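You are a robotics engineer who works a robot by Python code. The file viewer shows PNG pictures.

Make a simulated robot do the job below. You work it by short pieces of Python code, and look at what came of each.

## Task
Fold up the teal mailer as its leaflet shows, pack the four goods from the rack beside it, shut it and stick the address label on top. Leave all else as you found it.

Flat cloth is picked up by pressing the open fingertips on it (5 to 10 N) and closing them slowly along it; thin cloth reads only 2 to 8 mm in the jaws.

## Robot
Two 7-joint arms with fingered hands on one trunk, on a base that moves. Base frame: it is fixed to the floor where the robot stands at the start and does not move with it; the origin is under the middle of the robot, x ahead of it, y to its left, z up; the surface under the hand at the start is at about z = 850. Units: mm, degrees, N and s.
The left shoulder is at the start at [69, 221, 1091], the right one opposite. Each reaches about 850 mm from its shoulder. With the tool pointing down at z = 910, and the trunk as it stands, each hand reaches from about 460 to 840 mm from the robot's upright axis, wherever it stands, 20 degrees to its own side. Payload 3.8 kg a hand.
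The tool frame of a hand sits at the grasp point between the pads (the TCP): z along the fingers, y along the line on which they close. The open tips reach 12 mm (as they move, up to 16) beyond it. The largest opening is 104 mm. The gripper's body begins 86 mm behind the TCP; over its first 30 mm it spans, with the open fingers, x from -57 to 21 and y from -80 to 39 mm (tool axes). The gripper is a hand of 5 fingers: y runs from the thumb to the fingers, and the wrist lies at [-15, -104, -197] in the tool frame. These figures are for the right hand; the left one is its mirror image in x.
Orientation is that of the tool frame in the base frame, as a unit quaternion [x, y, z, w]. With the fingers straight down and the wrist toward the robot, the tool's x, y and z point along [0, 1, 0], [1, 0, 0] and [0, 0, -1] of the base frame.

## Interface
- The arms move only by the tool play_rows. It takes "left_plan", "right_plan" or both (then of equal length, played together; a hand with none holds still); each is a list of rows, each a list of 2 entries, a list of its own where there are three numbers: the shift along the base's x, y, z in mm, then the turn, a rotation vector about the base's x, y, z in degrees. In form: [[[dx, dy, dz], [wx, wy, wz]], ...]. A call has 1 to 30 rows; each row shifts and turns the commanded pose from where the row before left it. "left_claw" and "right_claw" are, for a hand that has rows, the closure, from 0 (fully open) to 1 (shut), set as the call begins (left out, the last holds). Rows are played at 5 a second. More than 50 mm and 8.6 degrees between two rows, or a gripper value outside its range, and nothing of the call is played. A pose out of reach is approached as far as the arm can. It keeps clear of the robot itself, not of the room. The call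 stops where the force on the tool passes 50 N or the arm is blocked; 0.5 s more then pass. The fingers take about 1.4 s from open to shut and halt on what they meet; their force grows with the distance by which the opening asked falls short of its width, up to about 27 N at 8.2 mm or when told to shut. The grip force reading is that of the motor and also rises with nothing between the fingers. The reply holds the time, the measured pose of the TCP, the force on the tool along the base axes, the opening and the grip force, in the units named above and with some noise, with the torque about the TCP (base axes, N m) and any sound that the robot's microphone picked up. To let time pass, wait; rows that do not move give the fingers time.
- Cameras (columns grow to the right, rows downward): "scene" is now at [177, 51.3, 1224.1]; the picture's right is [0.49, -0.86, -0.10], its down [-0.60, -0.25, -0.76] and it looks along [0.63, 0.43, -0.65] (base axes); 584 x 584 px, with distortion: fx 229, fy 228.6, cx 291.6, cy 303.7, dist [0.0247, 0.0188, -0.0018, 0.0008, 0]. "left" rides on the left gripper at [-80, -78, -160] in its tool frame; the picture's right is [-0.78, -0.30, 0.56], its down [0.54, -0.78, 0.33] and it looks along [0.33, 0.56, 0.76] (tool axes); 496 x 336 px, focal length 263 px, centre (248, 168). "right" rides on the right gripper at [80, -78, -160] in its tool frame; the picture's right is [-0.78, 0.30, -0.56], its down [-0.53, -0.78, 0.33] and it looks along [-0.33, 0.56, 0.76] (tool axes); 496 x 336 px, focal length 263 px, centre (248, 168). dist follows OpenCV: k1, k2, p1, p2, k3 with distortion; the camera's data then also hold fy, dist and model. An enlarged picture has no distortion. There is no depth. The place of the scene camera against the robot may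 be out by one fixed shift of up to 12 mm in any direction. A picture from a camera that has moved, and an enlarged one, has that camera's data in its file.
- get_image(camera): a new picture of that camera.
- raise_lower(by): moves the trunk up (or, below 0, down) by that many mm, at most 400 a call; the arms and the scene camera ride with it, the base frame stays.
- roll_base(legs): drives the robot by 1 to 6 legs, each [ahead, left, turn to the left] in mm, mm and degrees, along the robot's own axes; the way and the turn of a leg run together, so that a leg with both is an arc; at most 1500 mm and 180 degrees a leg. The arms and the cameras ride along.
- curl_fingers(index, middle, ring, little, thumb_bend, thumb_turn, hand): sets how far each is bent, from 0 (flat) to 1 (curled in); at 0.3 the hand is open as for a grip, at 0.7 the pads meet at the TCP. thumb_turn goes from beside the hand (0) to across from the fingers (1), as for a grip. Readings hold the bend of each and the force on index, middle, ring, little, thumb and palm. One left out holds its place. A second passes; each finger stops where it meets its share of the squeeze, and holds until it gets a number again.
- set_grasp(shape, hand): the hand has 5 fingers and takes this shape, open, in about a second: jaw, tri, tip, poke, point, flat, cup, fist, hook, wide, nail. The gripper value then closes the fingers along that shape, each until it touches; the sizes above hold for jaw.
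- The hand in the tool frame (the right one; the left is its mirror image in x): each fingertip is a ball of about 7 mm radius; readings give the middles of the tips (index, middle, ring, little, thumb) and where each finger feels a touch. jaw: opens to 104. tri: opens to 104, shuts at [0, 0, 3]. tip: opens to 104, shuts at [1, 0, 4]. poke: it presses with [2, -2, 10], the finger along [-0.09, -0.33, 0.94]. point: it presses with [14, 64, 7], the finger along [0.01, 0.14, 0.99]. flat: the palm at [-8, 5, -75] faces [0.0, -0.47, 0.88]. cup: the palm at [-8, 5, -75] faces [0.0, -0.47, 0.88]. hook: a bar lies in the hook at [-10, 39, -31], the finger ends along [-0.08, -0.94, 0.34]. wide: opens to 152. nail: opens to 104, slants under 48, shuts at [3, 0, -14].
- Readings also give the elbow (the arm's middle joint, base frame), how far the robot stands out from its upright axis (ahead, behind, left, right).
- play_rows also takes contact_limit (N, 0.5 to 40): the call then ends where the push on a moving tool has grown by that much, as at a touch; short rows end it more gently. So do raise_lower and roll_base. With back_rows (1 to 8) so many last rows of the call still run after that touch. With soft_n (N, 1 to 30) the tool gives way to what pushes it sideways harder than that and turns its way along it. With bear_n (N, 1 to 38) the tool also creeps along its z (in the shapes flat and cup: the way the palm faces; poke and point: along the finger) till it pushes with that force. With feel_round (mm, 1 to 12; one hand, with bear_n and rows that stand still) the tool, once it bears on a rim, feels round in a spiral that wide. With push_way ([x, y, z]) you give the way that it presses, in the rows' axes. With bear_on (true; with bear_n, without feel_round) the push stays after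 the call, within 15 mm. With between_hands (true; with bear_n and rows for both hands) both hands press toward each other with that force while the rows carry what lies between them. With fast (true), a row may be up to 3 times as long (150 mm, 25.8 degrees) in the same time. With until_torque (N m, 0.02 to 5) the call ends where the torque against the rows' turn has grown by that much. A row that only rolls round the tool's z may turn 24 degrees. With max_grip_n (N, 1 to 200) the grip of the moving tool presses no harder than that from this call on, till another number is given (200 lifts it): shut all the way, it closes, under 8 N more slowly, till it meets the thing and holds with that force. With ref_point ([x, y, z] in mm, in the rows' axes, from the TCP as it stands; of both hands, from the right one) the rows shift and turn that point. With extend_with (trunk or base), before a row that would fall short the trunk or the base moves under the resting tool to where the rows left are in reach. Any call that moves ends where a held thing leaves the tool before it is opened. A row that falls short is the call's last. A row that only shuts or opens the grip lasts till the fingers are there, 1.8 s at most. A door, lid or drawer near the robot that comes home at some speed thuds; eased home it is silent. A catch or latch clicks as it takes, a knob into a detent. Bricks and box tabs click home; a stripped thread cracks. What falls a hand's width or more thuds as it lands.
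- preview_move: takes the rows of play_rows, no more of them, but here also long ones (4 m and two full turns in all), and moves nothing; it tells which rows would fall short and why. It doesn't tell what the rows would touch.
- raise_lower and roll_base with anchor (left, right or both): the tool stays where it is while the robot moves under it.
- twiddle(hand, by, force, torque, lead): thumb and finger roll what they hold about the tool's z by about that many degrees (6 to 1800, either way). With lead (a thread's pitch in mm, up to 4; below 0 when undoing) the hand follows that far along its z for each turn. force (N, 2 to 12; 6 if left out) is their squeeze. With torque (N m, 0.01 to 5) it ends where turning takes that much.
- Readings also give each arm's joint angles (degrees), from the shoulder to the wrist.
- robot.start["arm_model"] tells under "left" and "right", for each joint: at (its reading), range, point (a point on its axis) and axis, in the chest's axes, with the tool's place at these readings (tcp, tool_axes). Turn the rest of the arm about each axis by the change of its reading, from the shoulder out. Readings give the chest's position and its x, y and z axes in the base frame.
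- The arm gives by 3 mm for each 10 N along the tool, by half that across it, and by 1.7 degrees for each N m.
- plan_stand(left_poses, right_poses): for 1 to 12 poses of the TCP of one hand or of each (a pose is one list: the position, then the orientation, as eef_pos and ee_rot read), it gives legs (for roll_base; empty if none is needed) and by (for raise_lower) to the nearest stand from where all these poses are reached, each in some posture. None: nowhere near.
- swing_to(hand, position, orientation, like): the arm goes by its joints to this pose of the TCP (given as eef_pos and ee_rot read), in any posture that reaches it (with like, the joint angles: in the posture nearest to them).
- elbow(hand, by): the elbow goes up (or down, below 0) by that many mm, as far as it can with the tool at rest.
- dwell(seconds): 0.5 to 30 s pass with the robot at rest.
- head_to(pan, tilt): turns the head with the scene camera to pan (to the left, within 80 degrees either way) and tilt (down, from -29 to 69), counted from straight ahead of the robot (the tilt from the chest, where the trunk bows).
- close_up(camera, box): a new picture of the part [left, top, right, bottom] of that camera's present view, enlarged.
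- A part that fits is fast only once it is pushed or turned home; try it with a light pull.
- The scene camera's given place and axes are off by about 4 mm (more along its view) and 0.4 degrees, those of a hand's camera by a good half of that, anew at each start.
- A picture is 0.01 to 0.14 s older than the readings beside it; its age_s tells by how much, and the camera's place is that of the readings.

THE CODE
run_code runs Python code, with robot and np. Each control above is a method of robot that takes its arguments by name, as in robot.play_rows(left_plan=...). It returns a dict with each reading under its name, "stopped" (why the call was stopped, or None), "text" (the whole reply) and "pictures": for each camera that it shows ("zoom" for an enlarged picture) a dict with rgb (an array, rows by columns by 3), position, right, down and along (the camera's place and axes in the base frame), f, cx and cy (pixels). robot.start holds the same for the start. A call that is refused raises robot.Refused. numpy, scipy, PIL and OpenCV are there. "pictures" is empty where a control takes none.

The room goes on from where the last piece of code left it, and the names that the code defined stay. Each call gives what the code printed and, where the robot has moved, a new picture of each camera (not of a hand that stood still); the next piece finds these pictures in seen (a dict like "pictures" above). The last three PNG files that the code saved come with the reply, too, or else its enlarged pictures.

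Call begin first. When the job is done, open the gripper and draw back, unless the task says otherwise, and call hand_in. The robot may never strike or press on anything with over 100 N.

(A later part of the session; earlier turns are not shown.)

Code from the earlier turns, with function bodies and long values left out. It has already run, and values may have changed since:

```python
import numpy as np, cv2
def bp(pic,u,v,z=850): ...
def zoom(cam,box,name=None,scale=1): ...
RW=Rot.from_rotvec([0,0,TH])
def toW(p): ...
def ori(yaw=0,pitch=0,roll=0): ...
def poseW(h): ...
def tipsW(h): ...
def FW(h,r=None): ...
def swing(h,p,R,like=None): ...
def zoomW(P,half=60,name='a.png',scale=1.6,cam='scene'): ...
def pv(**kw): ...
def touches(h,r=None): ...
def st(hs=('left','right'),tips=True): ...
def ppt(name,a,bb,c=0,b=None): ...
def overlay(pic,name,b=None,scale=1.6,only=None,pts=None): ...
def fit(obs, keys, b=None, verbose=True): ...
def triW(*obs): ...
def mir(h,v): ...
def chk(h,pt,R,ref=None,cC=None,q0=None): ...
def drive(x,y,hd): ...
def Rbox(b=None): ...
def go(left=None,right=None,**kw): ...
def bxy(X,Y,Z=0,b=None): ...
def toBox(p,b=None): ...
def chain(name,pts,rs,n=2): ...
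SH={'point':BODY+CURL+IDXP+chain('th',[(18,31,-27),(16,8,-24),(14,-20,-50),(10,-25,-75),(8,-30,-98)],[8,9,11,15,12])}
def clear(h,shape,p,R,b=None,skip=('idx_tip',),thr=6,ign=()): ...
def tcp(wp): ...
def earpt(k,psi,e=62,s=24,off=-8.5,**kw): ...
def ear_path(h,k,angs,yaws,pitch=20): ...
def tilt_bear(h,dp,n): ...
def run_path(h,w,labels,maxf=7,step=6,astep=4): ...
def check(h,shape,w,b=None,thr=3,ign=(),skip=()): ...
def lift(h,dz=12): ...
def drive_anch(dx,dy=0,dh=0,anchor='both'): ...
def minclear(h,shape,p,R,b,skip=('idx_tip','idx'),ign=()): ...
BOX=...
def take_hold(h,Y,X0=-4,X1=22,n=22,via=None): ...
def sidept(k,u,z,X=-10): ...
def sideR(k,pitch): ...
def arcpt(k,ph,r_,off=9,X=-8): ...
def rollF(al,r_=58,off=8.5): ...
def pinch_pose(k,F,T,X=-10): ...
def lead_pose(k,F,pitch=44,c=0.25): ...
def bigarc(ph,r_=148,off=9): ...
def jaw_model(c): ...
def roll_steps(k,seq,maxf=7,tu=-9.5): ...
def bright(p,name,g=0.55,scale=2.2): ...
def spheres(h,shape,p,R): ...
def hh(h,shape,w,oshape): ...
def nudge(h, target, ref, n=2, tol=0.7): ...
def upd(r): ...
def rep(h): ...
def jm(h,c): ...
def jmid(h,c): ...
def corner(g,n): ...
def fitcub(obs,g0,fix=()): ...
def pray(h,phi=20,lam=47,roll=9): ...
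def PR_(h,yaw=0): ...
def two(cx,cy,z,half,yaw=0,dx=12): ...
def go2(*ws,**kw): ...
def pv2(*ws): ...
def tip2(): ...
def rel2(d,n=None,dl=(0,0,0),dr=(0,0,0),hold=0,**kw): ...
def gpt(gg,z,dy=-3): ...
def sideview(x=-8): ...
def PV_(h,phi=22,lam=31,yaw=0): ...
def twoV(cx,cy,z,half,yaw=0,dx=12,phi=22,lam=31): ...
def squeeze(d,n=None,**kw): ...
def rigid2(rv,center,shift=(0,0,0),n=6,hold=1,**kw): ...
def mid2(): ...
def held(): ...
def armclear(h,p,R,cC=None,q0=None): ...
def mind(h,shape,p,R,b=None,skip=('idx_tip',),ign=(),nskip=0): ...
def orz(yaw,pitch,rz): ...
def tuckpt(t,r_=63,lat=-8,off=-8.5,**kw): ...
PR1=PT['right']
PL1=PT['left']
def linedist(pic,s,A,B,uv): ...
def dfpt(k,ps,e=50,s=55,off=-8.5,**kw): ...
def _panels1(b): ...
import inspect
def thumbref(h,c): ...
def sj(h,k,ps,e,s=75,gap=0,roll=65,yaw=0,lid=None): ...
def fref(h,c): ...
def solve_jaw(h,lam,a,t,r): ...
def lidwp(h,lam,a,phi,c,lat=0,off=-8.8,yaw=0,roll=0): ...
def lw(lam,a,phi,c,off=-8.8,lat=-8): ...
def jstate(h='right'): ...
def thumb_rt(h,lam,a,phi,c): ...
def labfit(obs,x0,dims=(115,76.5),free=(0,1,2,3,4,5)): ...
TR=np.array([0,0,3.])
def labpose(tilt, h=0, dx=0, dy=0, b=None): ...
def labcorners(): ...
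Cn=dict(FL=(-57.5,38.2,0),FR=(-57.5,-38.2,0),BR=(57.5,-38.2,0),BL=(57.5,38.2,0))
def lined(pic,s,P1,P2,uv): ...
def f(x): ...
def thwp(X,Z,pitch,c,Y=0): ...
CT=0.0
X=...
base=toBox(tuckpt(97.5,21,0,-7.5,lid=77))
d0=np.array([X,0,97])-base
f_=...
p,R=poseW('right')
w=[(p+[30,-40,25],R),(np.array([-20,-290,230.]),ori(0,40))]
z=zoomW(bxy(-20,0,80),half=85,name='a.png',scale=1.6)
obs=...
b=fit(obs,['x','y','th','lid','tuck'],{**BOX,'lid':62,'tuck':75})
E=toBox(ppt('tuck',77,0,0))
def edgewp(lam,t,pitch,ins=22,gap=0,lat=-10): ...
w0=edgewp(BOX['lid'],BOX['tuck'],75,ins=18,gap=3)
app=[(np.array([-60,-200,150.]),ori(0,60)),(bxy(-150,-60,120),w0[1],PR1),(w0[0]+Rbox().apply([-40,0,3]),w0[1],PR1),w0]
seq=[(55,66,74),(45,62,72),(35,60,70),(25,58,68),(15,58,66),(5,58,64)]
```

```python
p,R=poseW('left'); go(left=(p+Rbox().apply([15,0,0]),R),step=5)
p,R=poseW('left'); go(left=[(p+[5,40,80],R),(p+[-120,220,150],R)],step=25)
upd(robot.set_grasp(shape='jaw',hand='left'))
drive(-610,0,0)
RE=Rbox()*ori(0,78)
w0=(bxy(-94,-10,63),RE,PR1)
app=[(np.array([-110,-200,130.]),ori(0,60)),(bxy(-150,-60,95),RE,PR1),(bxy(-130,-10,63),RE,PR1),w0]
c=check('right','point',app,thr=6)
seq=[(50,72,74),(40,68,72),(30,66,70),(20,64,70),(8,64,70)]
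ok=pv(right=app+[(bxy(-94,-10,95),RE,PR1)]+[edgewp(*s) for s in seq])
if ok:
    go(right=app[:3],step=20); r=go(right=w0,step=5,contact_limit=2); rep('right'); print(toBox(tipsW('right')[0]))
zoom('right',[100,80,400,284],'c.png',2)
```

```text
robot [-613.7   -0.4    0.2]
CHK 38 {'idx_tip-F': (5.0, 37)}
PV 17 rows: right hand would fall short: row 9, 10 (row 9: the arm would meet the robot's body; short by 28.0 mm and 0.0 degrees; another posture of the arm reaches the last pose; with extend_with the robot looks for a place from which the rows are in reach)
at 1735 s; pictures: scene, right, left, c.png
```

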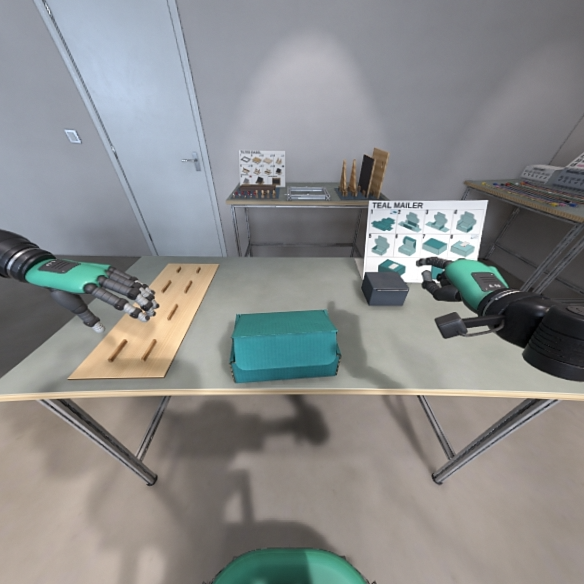

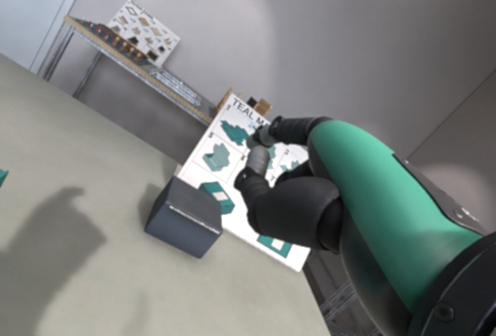

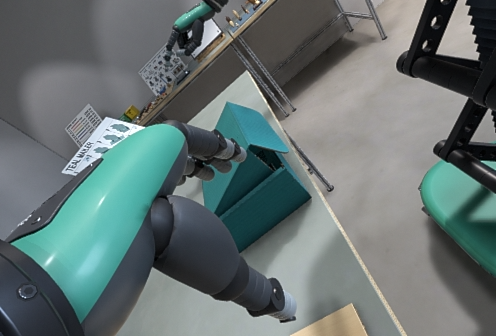

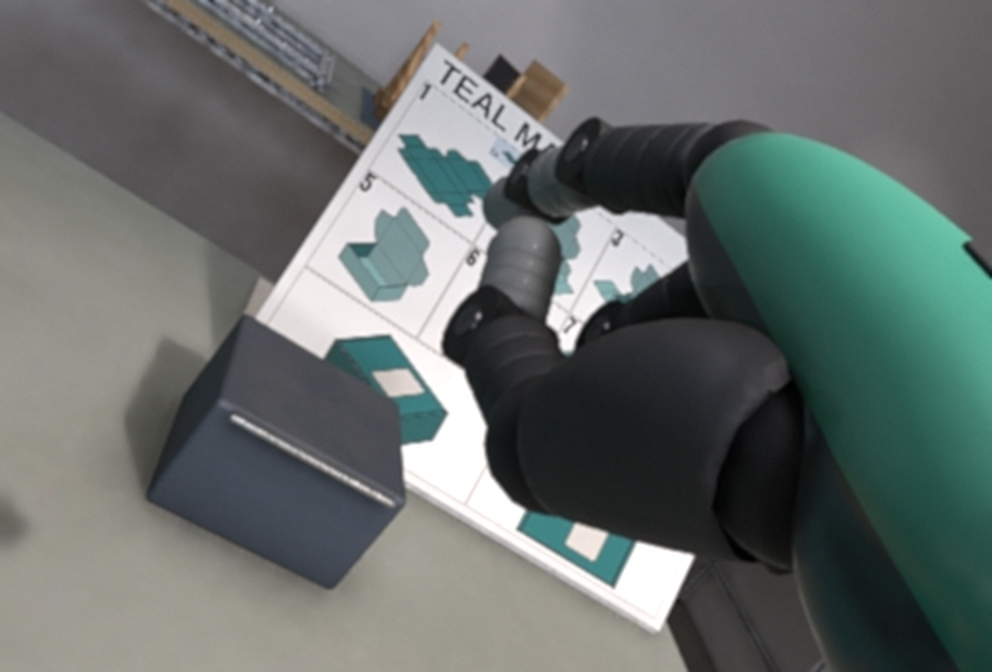

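```python
upd(robot.set_grasp(shape='jaw',hand='right')); CT=0.0
def edgewp(lam,t,pitch,ins=16,gap=0,lat=-15):
    R=Rbox()*ori(0,pitch); d=R.apply([0,0,1]); n=R.apply([0,1,0])
    E=ppt('tuck',77,lat,0,{**BOX,'lid':lam,'tuck':t}); return (E+d*ins-n*(9.5+gap),R,thumbref('right',0))
w0=thwp(-95,63,76,0,-15)
app=[(np.array([-110,-220,140.]),ori(0,62)),thwp(-165,80,76,0,-80),thwp(-135,64,76,0,-15),w0]
c=check('right','j0',app,thr=6)
seq=[(50,74,76),(40,70,76),(30,68,76),(20,66,76),(8,66,76)]
for lam,t,pt in seq:
    wp=edgewp(lam,t,pt); print(lam,toBox(wp[0]).round(),clear('right','j0',wp[0]-wp[1].apply(wp[2]),wp[1],b={**BOX,'lid':lam,'tuck':t},thr=8))
ok=pv(right=app+[thwp(-95,95,76,0,-15)]+[edgewp(*s) for s in seq])
if ok:
    go(right=app[:3],step=20); r=go(right=w0,step=5,contact_limit=2); rep('right'); print(toBox(tipsW('right')[4]))
    zoom('right',[100,130,400,334],'c.png',2)
```

```text
CHK 36 {'th_tip-F': (5.0, 35), 'th-tuck': (3.0, 35)}
50 [-92. -15. 129.] ['th-tuck:-1']
40 [-80. -15. 166.] ['th-tuck:-1']
30 [-61. -15. 197.] ['th-tuck:-1']
20 [-36. -15. 225.] ['th-tuck:-2']
8 [ -1. -15. 249.] ['th-tuck:-3']
PV 17 rows: every row is in reach
[0.3 0.2 1.5] w 94.9 [0.0, 0.0, 0.0, 0.1, 0.1, 0.0] {} | [-0.1  1.   0.6]
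[-98.4 -15.3  67.1]
at 1745 s; pictures: scene, right, c.png
```

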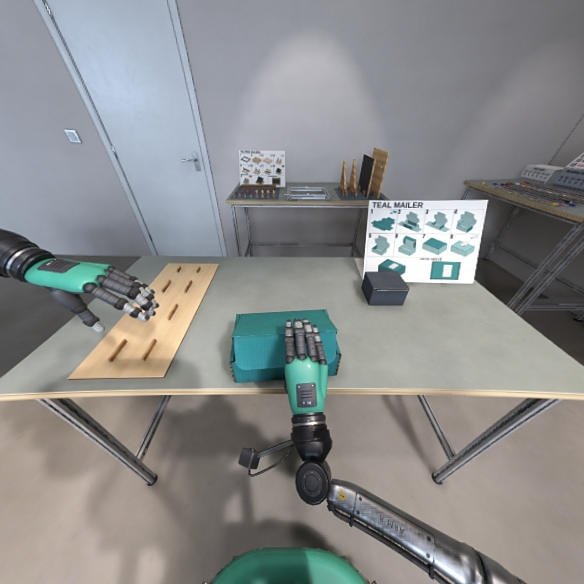

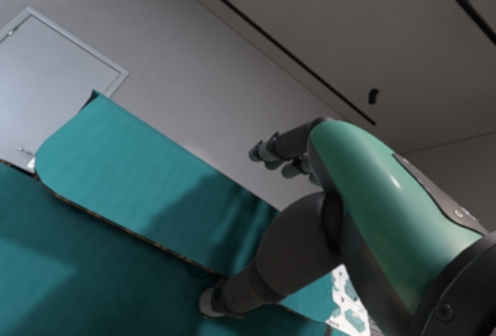

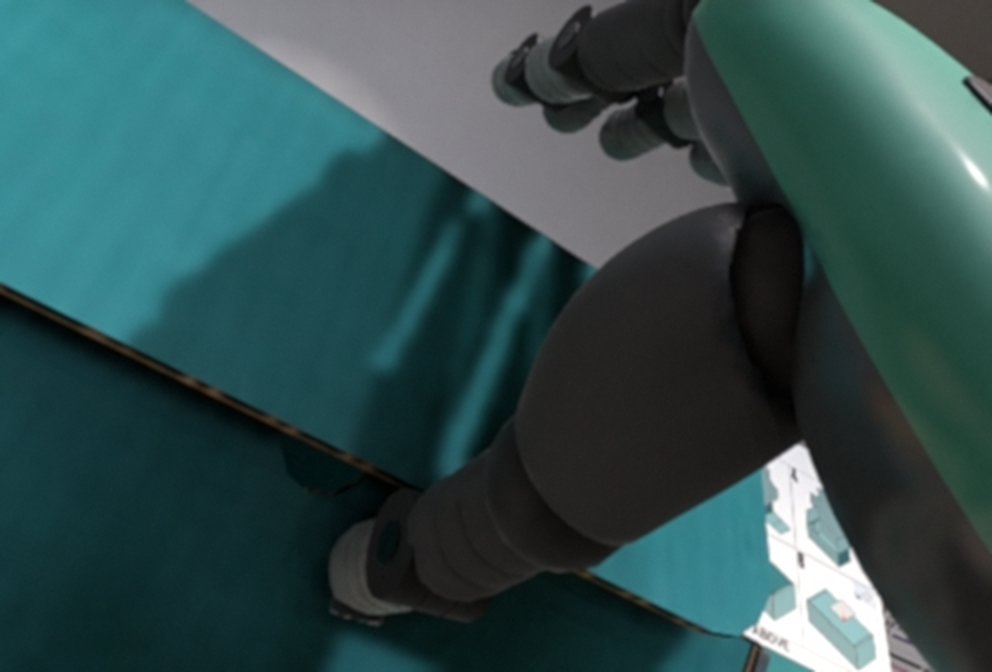

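```python
w=[thwp(-94,76,82,0,-15),thwp(-93,92,86,0,-15),thwp(-88,106,88,0,-15)]+[edgewp(*s) for s in [(48,78,88),(40,74,88),(32,72,88),(24,70,86),(16,68,84),(8,68,82)]]
if pv(right=w):
  for wp in w:
    r=go(right=wp,step=6,astep=3); 
    print(toBox(tipsW('right')[4]).round(),r['right_finger forces'],FW('right'),{k:toBox(v).round().tolist() for k,v in touches('right').items()})
    if sum(r['right_finger forces'])>8 or r['stopped']: break
z=zoomW(bxy(0,0,80),half=85,name='a.png',scale=1.6)
```

```text
PV 9 rows: every row is in reach
[-96. -14.  79.] [0.1, 0.0, 0.1, 0.1, 0.1, 0.1] [ 0.3  0.1 -0.9] {}
[-97. -15.  93.] [0.0, 0.0, 0.0, 0.0, 0.2, 0.0] [-0.4  0.9 -1.2] {'thumb': [-104.0, -14.0, 103.0]}
[-90. -15. 112.] [0.0, 0.0, 0.0, 0.1, 0.5, 0.0] [-0.1 -0.4  0.1] {'thumb': [-102.0, -15.0, 120.0]}
[-86. -15. 140.] [0.0, 0.1, 0.0, 0.0, 0.6, 0.0] [-1.1  0.1 -0.3] {'thumb': [-98.0, -14.0, 148.0]}
[-77. -12. 168.] [0.0, 0.0, 0.0, 0.0, 0.8, 0.0] [-1.  -1.1 -0.8] {'thumb': [-90.0, -13.0, 175.0]}
[-62. -14. 194.] [0.0, 0.0, 0.0, 0.0, 0.8, 0.1] [ 0.1  1.  -0.3] {'thumb': [-76.0, -14.0, 202.0]}
[-46. -16. 217.] [0.0, 0.1, 0.0, 0.0, 0.9, 0.0] [-0.2 -0.1 -1.6] {'thumb': [-59.0, -15.0, 225.0]}
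[-25. -13. 237.] [0.0, 0.0, 0.0, 0.0, 0.7, 0.0] [-0.   0.7 -0.3] {'thumb': [-32.0, -13.0, 246.0]}
[ -1. -13. 252.] [0.0, 0.0, 0.0, 0.1, 1.3, 0.0] [-0.6  0.3 -1. ] {'thumb': [1.0, -13.0, 258.0]}
at 1761 s; pictures: scene, right, a.png
```

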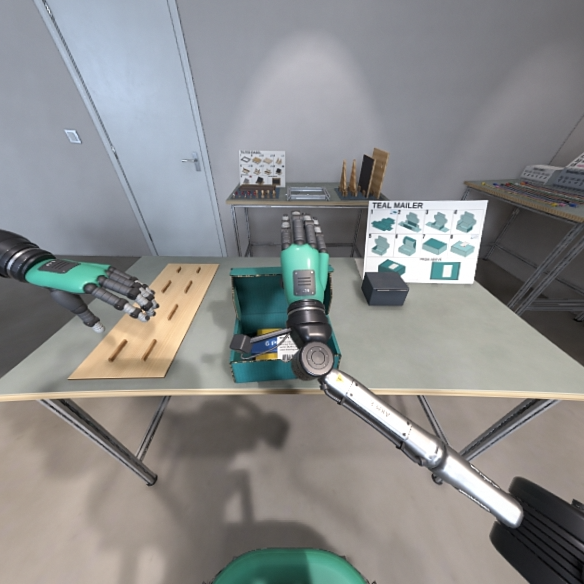

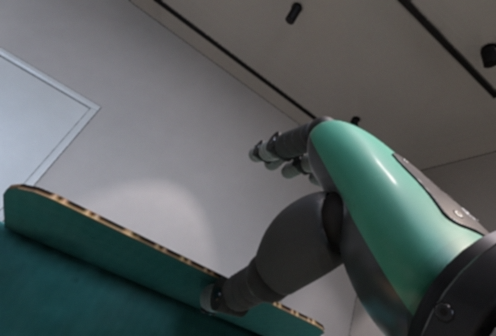

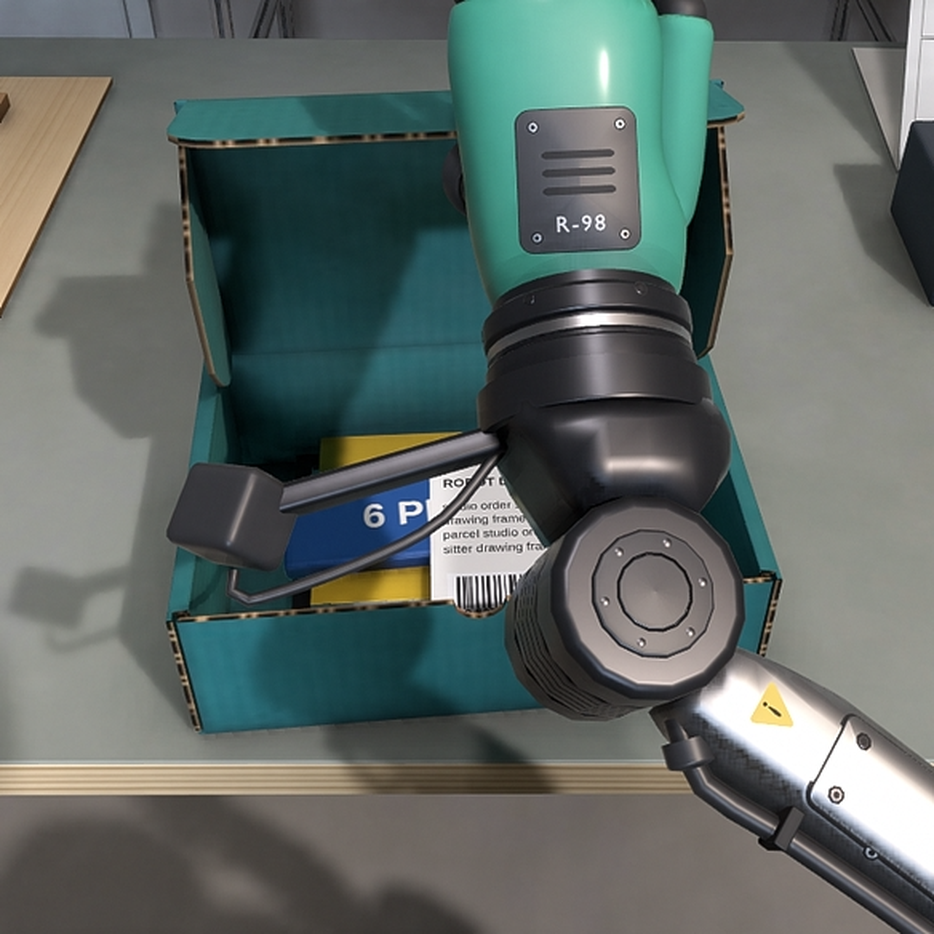

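```python
def innerwp(lam,t,r_,pitch,lat=-15): return (ppt('tuck',r_,lat,8.3,{**BOX,'lid':lam,'tuck':t}),Rbox()*ori(0,pitch),thumbref('right',0))
w=[innerwp(0,64,58,82),innerwp(-8,62,56,82),innerwp(-16,60,54,82),innerwp(-24,58,52,82),innerwp(-32,56,52,82)]
print([toBox(x[0]).round() for x in w])
if pv(right=w):
  for wp in w:
    r=go(right=wp,step=6,astep=3); 
    print(toBox(tipsW('right')[4]).round(),r['right_finger forces'],FW('right'),{k:toBox(v).round().tolist() for k,v in touches('right').items()})
    if sum(r['right_finger forces'])>8 or r['stopped']: break
z=zoomW(bxy(30,0,110),half=100,name='a.png',scale=1.6); overlay(z,'b.png',b={**BOX,'lid':-32,'tuck':56,'x':BOX['x']+4},scale=1.6,only=['F','lid','tuck'])
```

```text
[array([ 26., -15., 260.]), array([ 54., -15., 267.]), array([ 83., -15., 269.]), array([111., -15., 267.]), array([138., -15., 262.])]
PV 5 rows: every row is in reach
[ 25. -17. 265.] [0.0, 0.0, 0.0, 0.0, 0.9, 0.1] [-1.2 -0.2 -0.5] {'thumb': [29.0, -16.0, 270.0]}
[ 52. -14. 269.] [0.0, 0.0, 0.0, 0.0, 1.1, 0.0] [-0.3  0.7 -1.7] {'thumb': [58.0, -14.0, 275.0]}
[ 82. -15. 272.] [0.0, 0.0, 0.0, 0.0, 1.3, 0.0] [-1.4 -1.  -1.8] {'thumb': [86.0, -16.0, 277.0]}
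[110. -14. 268.] [0.1, 0.0, 0.1, 0.0, 1.1, 0.0] [-0.4 -0.1 -0.8] {'thumb': [115.0, -13.0, 273.0]}
[136. -15. 265.] [0.1, 0.1, 0.0, 0.0, 1.1, 0.0] [-1.5 -0.8 -0.3] {'thumb': [142.0, -16.0, 268.0]}
at 1771 s; pictures: scene, right, a.png, b.png
```

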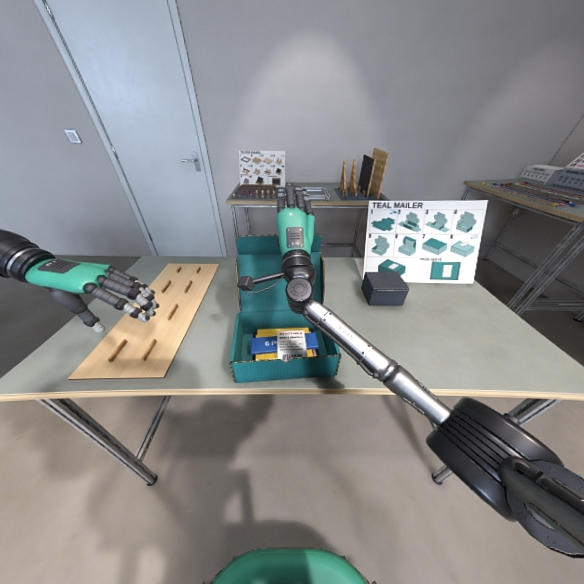

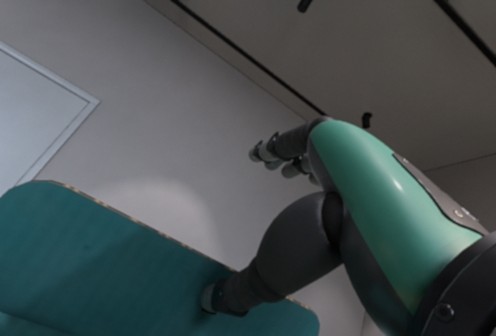

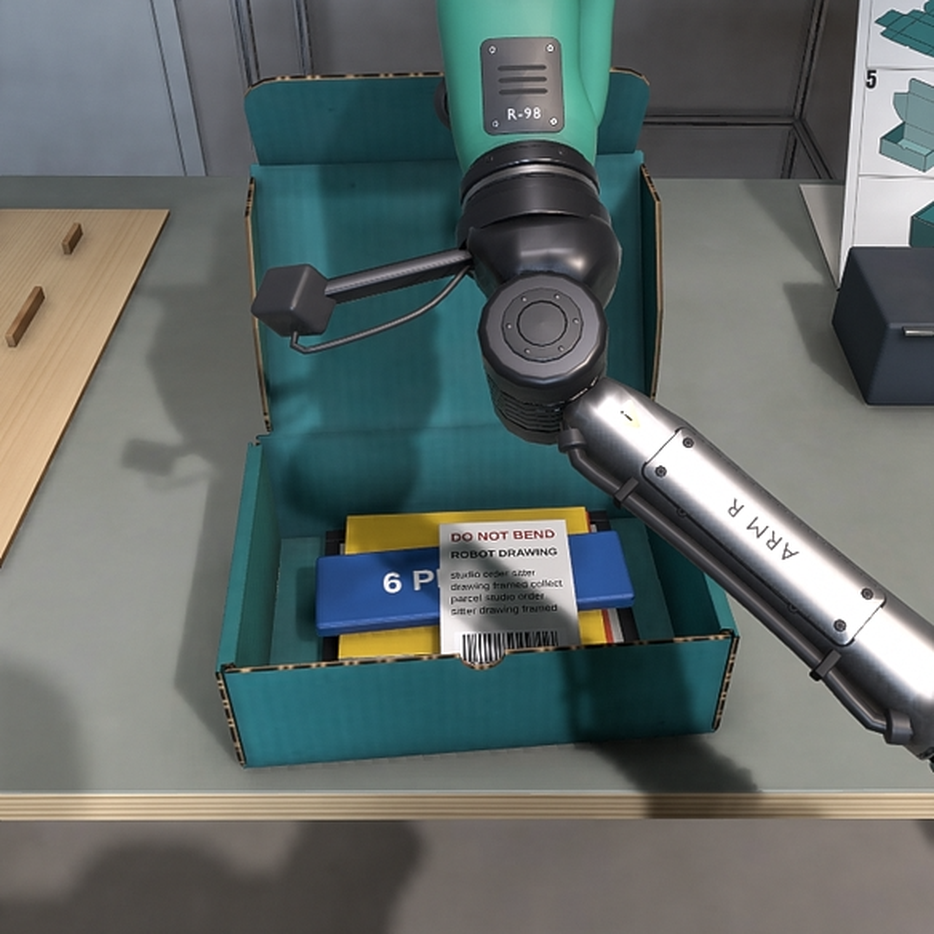

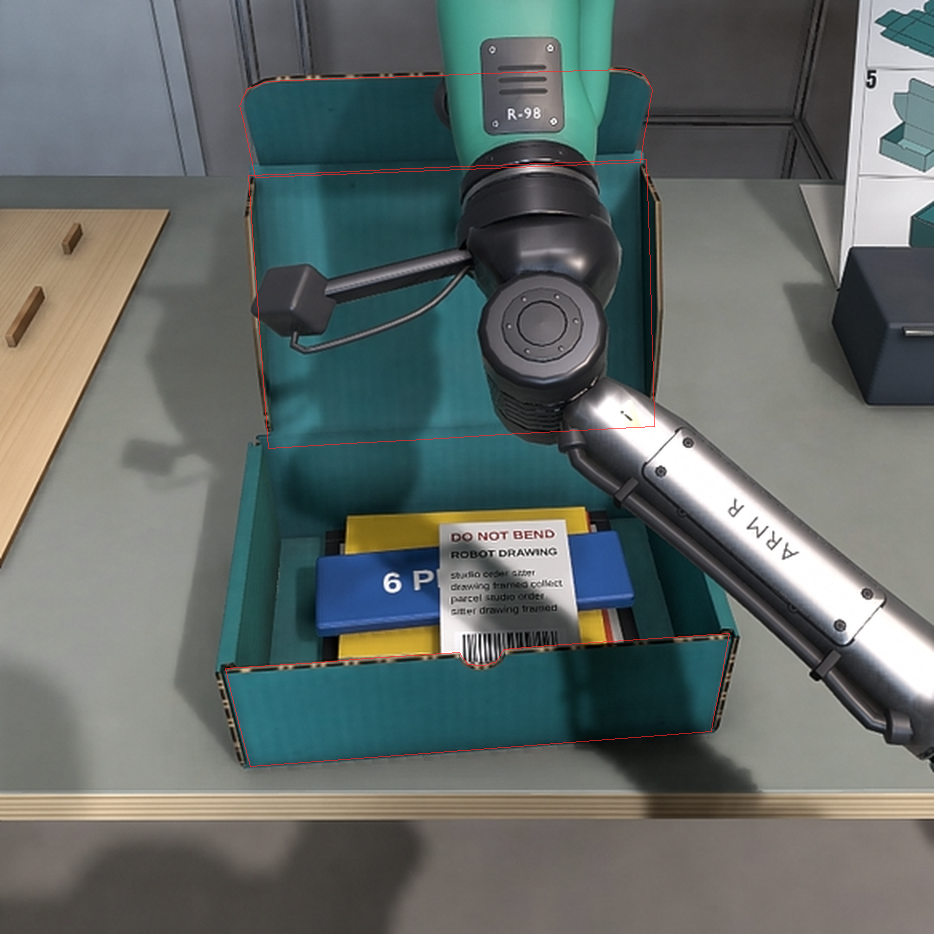

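```python
go(right=[innerwp(-38,54,52,80),innerwp(-44,52,52,78)],step=6,astep=3); rep('right')
upd(robot.dwell(seconds=25))
for wp in [innerwp(-32,60,54,80),innerwp(-20,68,54,80),innerwp(-10,76,56,80),innerwp(0,82,60,80)]:
    r=go(right=wp,step=8,astep=3); print(toBox(tipsW('right')[4]).round(),r['right_finger forces'])
w=[thwp(-40,235,75,0,-15),(np.array([-60,-300,230.]),ori(0,60))]
if r['right_finger forces'][4]<0.25 and pv(right=w): go(right=w,step=20)
z=zoomW(bxy(30,0,110),half=100,name='a.png',scale=1.6)
```

```text
[-1.1 -0.4 -0.2] w 93.3 [0.0, 0.1, 0.0, 0.0, 1.4, 0.1] {'thumb': [184.0, -13.0, 252.0]} | [-0.  -0.3 -0.2]
[133. -13. 267.] [0.0, 0.1, 0.0, 0.0, 0.8, 0.1]
[ 90. -15. 263.] [0.1, 0.1, 0.0, 0.0, 0.0, 0.1]
[ 54. -13. 257.] [0.1, 0.0, 0.1, 0.0, 0.0, 0.0]
[ 21. -14. 244.] [0.0, 0.0, 0.0, 0.0, 0.0, 0.0]
PV 9 rows: every row is in reach
at 1812 s; pictures: scene, right, a.png
```

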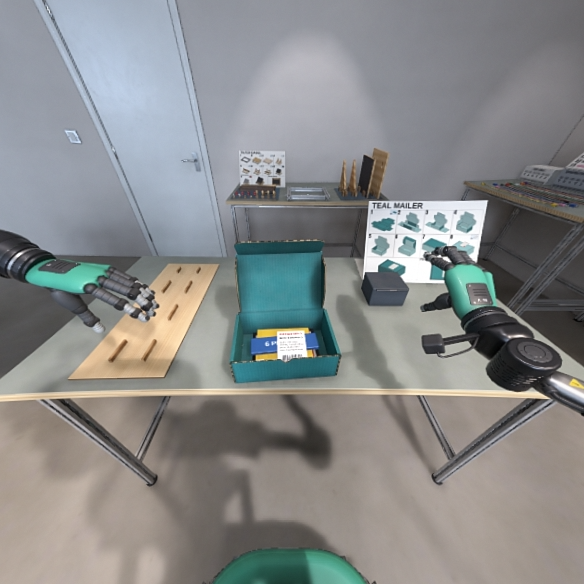

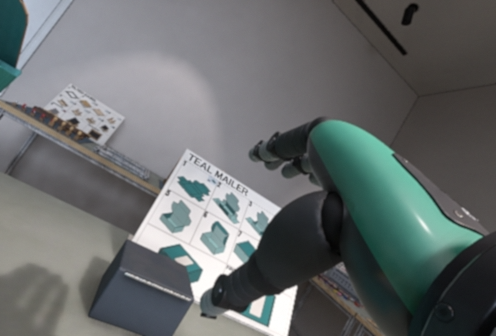

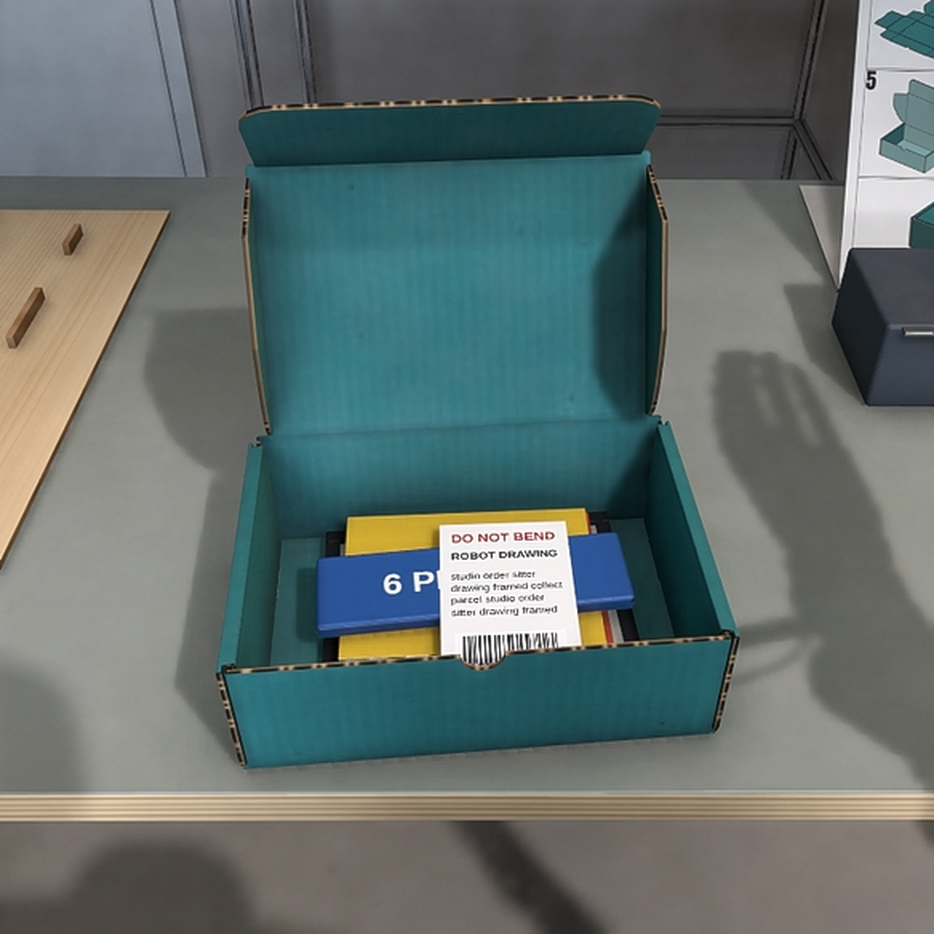

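```python
drive(-520,0,0)
upd(robot.head_to(pan=0,tilt=42))
z=zoomW(bxy(0,0,45),half=62,name='a.png',scale=1.7)
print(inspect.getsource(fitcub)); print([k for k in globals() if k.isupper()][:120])
BOX.update(lid=-24,tuck=70)
Rv=Rbox()*ori(75,5)
w=[(bxy(0,-200,190),Rbox()*ori(50,30)),(bxy(15,-30,130),Rv)]
check('right','j0',w,thr=15)
if pv(right=w): go(right=w,right_claw=0.3,step=20)
st('right')
pr=robot.get_image(camera='right')['pictures']['right']; overlay(pr,'c.png',scale=2,only=['F','B','L','R'])
```

```text
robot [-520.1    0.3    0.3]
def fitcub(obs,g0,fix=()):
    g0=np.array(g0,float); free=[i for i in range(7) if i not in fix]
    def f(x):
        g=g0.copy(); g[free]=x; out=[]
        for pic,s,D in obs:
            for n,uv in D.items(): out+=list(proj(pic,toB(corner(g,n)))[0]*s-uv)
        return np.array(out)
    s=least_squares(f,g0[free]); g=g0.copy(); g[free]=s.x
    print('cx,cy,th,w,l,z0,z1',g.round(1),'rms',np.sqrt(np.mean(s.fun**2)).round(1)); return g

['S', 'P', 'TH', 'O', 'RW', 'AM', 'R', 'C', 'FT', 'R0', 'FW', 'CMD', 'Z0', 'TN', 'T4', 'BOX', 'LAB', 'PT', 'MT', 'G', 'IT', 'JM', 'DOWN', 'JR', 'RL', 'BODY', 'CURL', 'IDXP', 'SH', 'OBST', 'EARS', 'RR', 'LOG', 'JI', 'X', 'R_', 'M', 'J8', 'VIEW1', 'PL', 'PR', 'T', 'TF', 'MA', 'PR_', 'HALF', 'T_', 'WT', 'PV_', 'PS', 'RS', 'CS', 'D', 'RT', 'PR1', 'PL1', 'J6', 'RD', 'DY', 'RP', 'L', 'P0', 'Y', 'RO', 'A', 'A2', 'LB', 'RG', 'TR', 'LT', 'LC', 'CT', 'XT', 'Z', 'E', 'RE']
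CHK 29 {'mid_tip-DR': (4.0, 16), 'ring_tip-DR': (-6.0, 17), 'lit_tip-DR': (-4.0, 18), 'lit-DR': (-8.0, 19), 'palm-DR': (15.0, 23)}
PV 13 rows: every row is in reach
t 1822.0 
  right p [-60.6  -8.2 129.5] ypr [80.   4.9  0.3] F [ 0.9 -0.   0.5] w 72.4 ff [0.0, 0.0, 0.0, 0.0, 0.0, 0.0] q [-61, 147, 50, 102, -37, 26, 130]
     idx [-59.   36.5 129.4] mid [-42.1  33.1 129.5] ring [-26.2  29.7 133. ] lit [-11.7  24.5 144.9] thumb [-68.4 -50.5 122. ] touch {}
at 1822 s; pictures: scene, right, left, a.png, c.png
```

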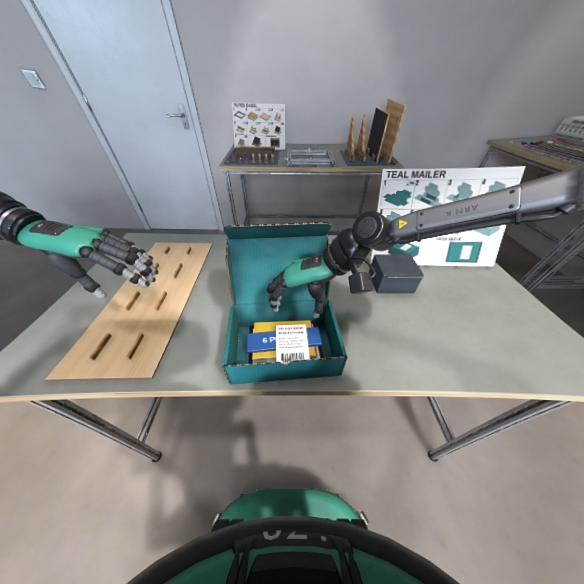

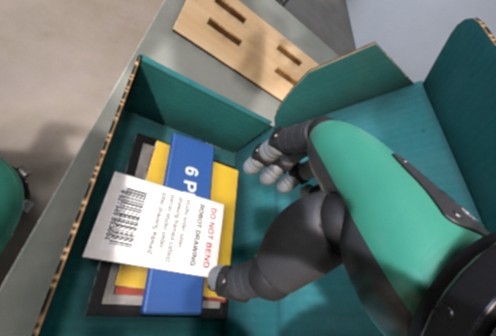

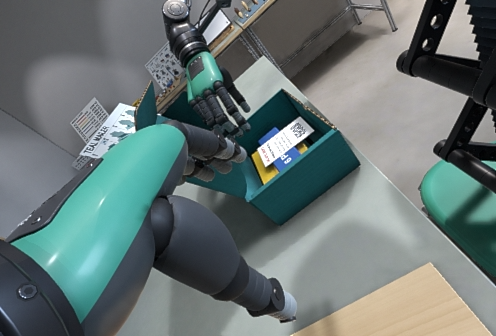

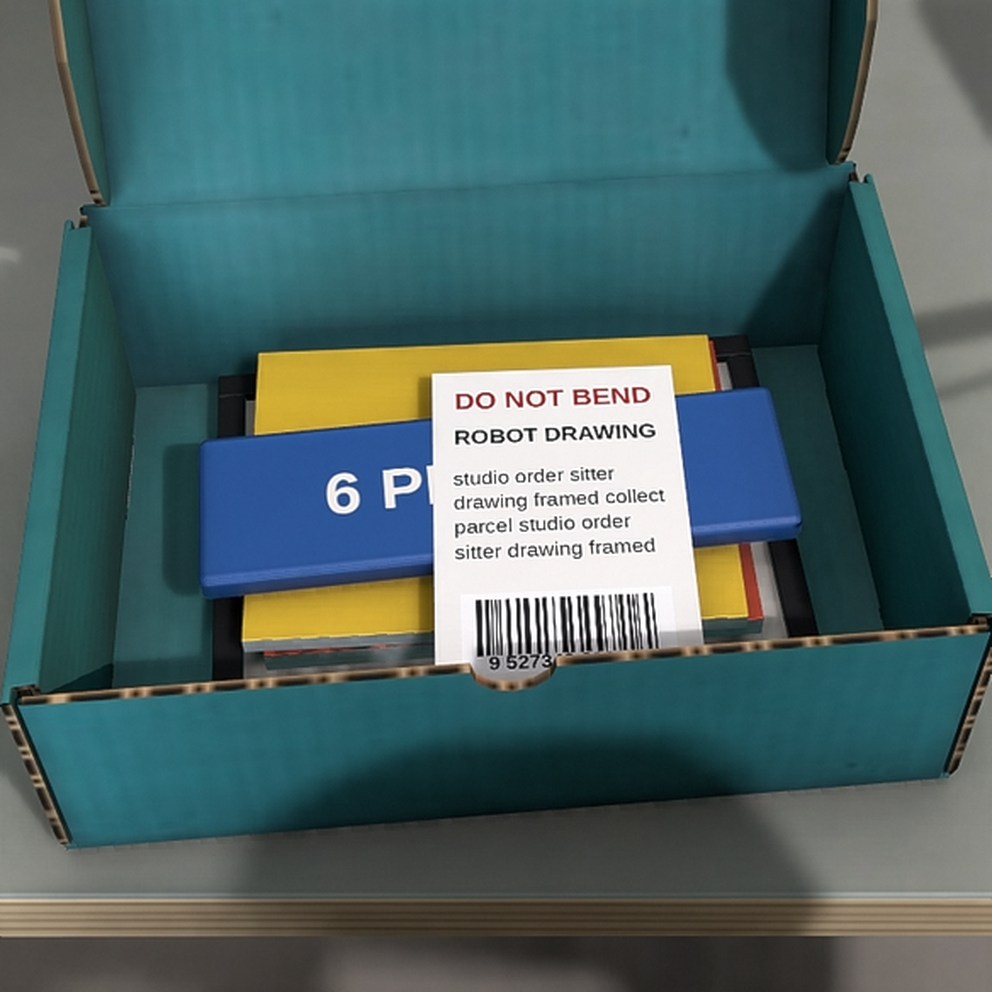

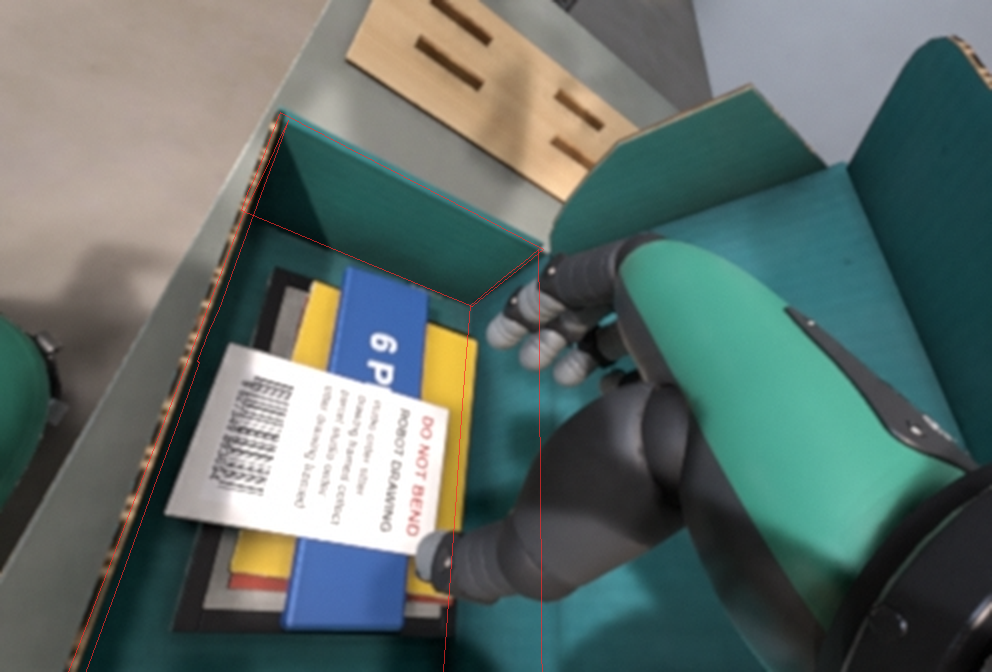

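```python
pr=zoom('right',[60,120,280,330],'c.png',2) if 0 else pr
import copy
def shifted(pic,off=(-5,0,2)):
    p=dict(pic); p['position']=np.array(pic['position'],float)+RW.apply(off); return p
zs=shifted(z)
b=fit([(zs,1.7,[('F',0,-125,0,73,848),('F',0,125,0,945,778),('F',80.5,-125,0,20,698),('F',69,0,0,513,686)]),(pr,2,[('F',80.5,-125,0,279,116),('base',82,125,0,470,306)][:1])],['x','y','th'])
y,Rl=labfit([(pr,2,dict(FL=(231,343),FR=(165,514),BL=(449,408))),(zs,1.7,dict(BL=(432,374),BR=(671,365)))],[-80,0,42,3,0,0])
print({k:toBox(y[:3]+Rl.apply(v),b).round(1).tolist() for k,v in Cn.items()})
for k,(a_,b_) in dict(tinFL=((347,268),(202,585)),tinBL=((428,290),(201,441)),tinBR=((403,628),(770,388)),tinFR=((286,626),(803,525)),pcBL=((477,341),(259,353)),pcFL=((313,282),(243,641)),pcFR=((233,572),(748,618)),frFR=((174,630),None)).items():
    if b_ is None: print(k,toBox(toW(bp(pr,a_[0]/2,a_[1]/2,850+17)),b)); continue
    P_,res=triW((pr,2,*a_),(zs,1.7,*b_)); print(k,toBox(P_,b).round(1),res)
zoomW(bxy(30,-40,160),half=60,name='a.png',scale=1.7)
```

```text
{'x': -79.8, 'y': 19.0, 'th': 5.2} res px [ 4.  2.  0.  0. -2.  2. -0. -0.  6.  1.]
label [-89.3  -1.1  41.    3.5  -2.4   0.7] res [-1. -0.  0. -0.  1.  2. -0. -0. -0. -0.]
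{'FL': [-67.6, 20.7, 39.1], 'FR': [-69.8, -55.6, 38.1], 'BR': [45.0, -59.1, 43.0], 'BL': [47.3, 17.3, 43.9]}
tinFL [-22.2  87.   38. ] [1. 1.]
tinBL [25.7 88.9 44.7] [0.6 0.6]
tinBR [ 34.4 -89.5  41.5] [0.2 0.2]
tinFR [-15.7 -91.2  38.3] [0.4 0.4]
pcBL [68.7 73.7 34.1] [0.2 0.2]
pcFL [-36.5  75.7  29.4] [0.9 0.9]
pcFR [-37.8 -72.2  24.4] [0.1 0.1]
frFR [-52.1 -93.8  17. ]
at 1824 s; pictures: a.png
```

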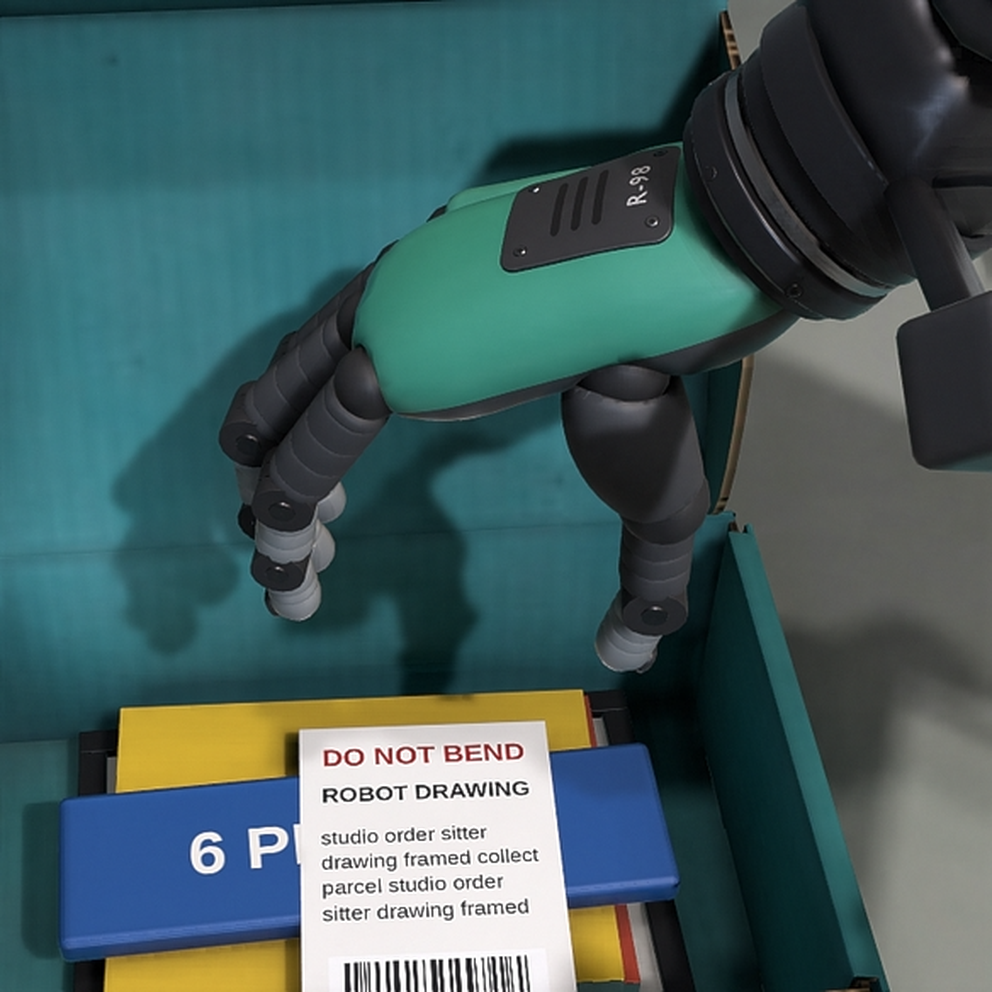

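```python
BOX.update(b); BOX.update(DL=96,DR=94)
p,R=poseW('right')
w=[(bxy(-60,-40,150),R),(bxy(-70,-200,170),R),(np.array([-60,-330,230.]),ori(50,25))]
c=check('right','j3',w,thr=10); ok=pv(right=w)
if ok and not c: go(right=w,step=20)
st('right',tips=False)
# planned poses
RLs=Rbox()*ori(-52,8)
wpL=(bxy(42,-19,41),RLs,PL1)
print(clear('left','point',wpL[0]-RLs.apply(PL1),RLs,thr=15))
Cs=[(s_[0],toBox(wpL[0]+RLs.apply(np.array(mir('left',s_[1]))-PL1)),s_[2]) for s_ in SH['point']]
print('lowest non-index',sorted([(round(c_[2]-r_),n,c_.round().tolist()) for n,c_,r_ in Cs if not n.startswith('idx')])[:4])
RGp=Rbox()*ori(0,56); wpR=(bxy(-42,-19,91),RGp,TR)
print(clear('right','j7',wpR[0]-RGp.apply(TR),RGp,thr=15))
print(chk('left',*wpL)); print(chk('right',*wpR,q0=[40,30,-84,102,-80,-77,112]))
```

```text
CHK 36 {}
PV 11 rows: every row is in reach
t 1831.5 
  right p [ -60.8 -330.6  229.6] ypr [50.1 24.6  0.1] F [ 0.8 -0.4  0.5] w 72.4 ff [0.0, 0.1, 0.0, 0.0, 0.1, 0.0] q [-25, 78, 34, 108, -54, 52, 128]
[]
lowest non-index [(48, 'th', [5.0, 25.0, 57.0]), (52, 'th', [11.0, 16.0, 60.0]), (55, 'th_tip', [17.0, 6.0, 63.0]), (58, 'th', [-4.0, 38.0, 68.0])]
['th-F:-9']
[38, 47, -55, 115, 47, -50, 10] e=0 elbow [-356.  419.  205.] wrist [-147.  165.  213.]
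[32, 35, -88, 123, -64, -83, 92] e=0 elbow [-368. -366.  149.] wrist [-342.  -39.  116.]
at 1832 s; pictures: scene, right
```

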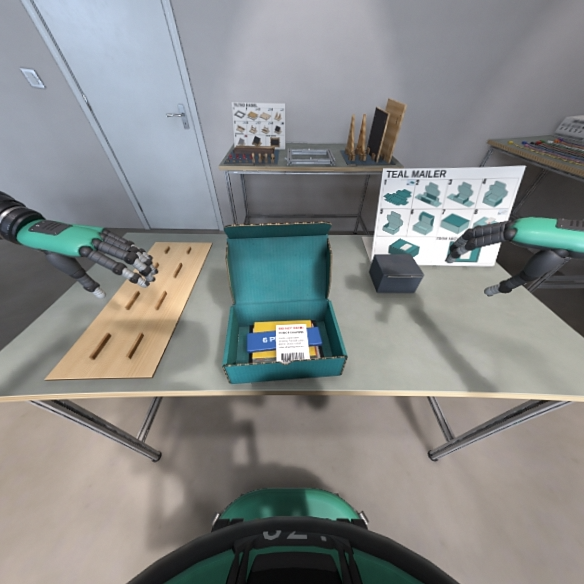

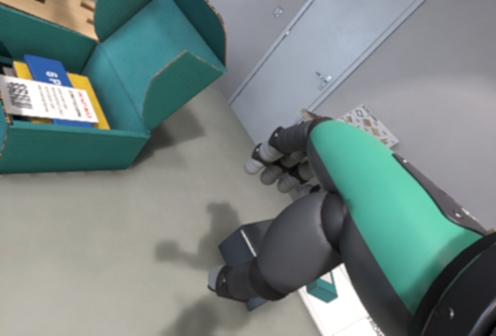

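```python
RLs=Rbox()*ori(-68,0); wpL=(bxy(42,-19,41),RLs,PL1)
print(clear('left','point',wpL[0]-RLs.apply(PL1),RLs,thr=15))
Cs=[(s_[0],toBox(wpL[0]+RLs.apply(np.array(mir('left',s_[1]))-PL1)),s_[2]) for s_ in SH['point']]
print('lowest non-index',sorted([(round(c_[2]-r_),n,c_.round().tolist()) for n,c_,r_ in Cs if not n.startswith('idx')])[:4])
SH['j8']=jaw_model(0.8)
for th in (28,33,38):
  for pt in (36,42,48):
    RGp=Rbox()*ori(0,pt); P_=bxy(31-86.5*np.cos(np.radians(th)),-19,41+86.5*np.sin(np.radians(th)))
    print(th,pt,clear('right','j8',P_-RGp.apply(TR),RGp,thr=25))
go(right=(np.array([-60,-420,270.]),ori(20,40)),step=25)
st('right',tips=False)
swing('right',np.array([-40,-400,250.]),ori(0,45),like=[50,66,-76,121,-36,-57,105])
st('right',tips=False)
```

```text
['lit-B:-1', 'lit-lid:-4', 'flange-DL:-12']
lowest non-index [(56, 'th', [20.0, 31.0, 65.0]), (58, 'th', [23.0, 20.0, 66.0]), (60, 'th_tip', [26.0, 9.0, 68.0]), (68, 'th', [15.0, 45.0, 78.0])]
28 36 ['th-F:-5']
28 42 ['th-F:-9']
28 48 ['th-F:-9']
33 36 ['th-F:1']
33 42 ['th-F:-2']
33 48 ['th-F:-6']
38 36 ['th-F:8']
38 42 ['th-F:5']
38 48 ['th-F:2']
t 1835.1 
  right p [ -59.5 -421.3  268.3] ypr [20.3 39.9  0.2] F [ 0.6 -1.1  0.9] w 72.4 ff [0.0, 0.0, 0.0, 0.1, 0.1, 0.1] q [-33, 56, 52, 117, -77, 39, 148]
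ik [ 60. 112. -74. 132. -27. -24. 121.] 0.0 elbow [-550.1 -503.8  427.5]
t 1839.3 
  right p [ -39.6 -399.3  250. ] ypr [-0.1 44.9  0.1] F [-0.2 -0.2  0.4] w 72.4 ff [0.0, 0.0, 0.0, 0.0, 0.0, 0.0] q [59, 112, -73, 132, -27, -25, 121]
at 1839 s; pictures: scene, right
```

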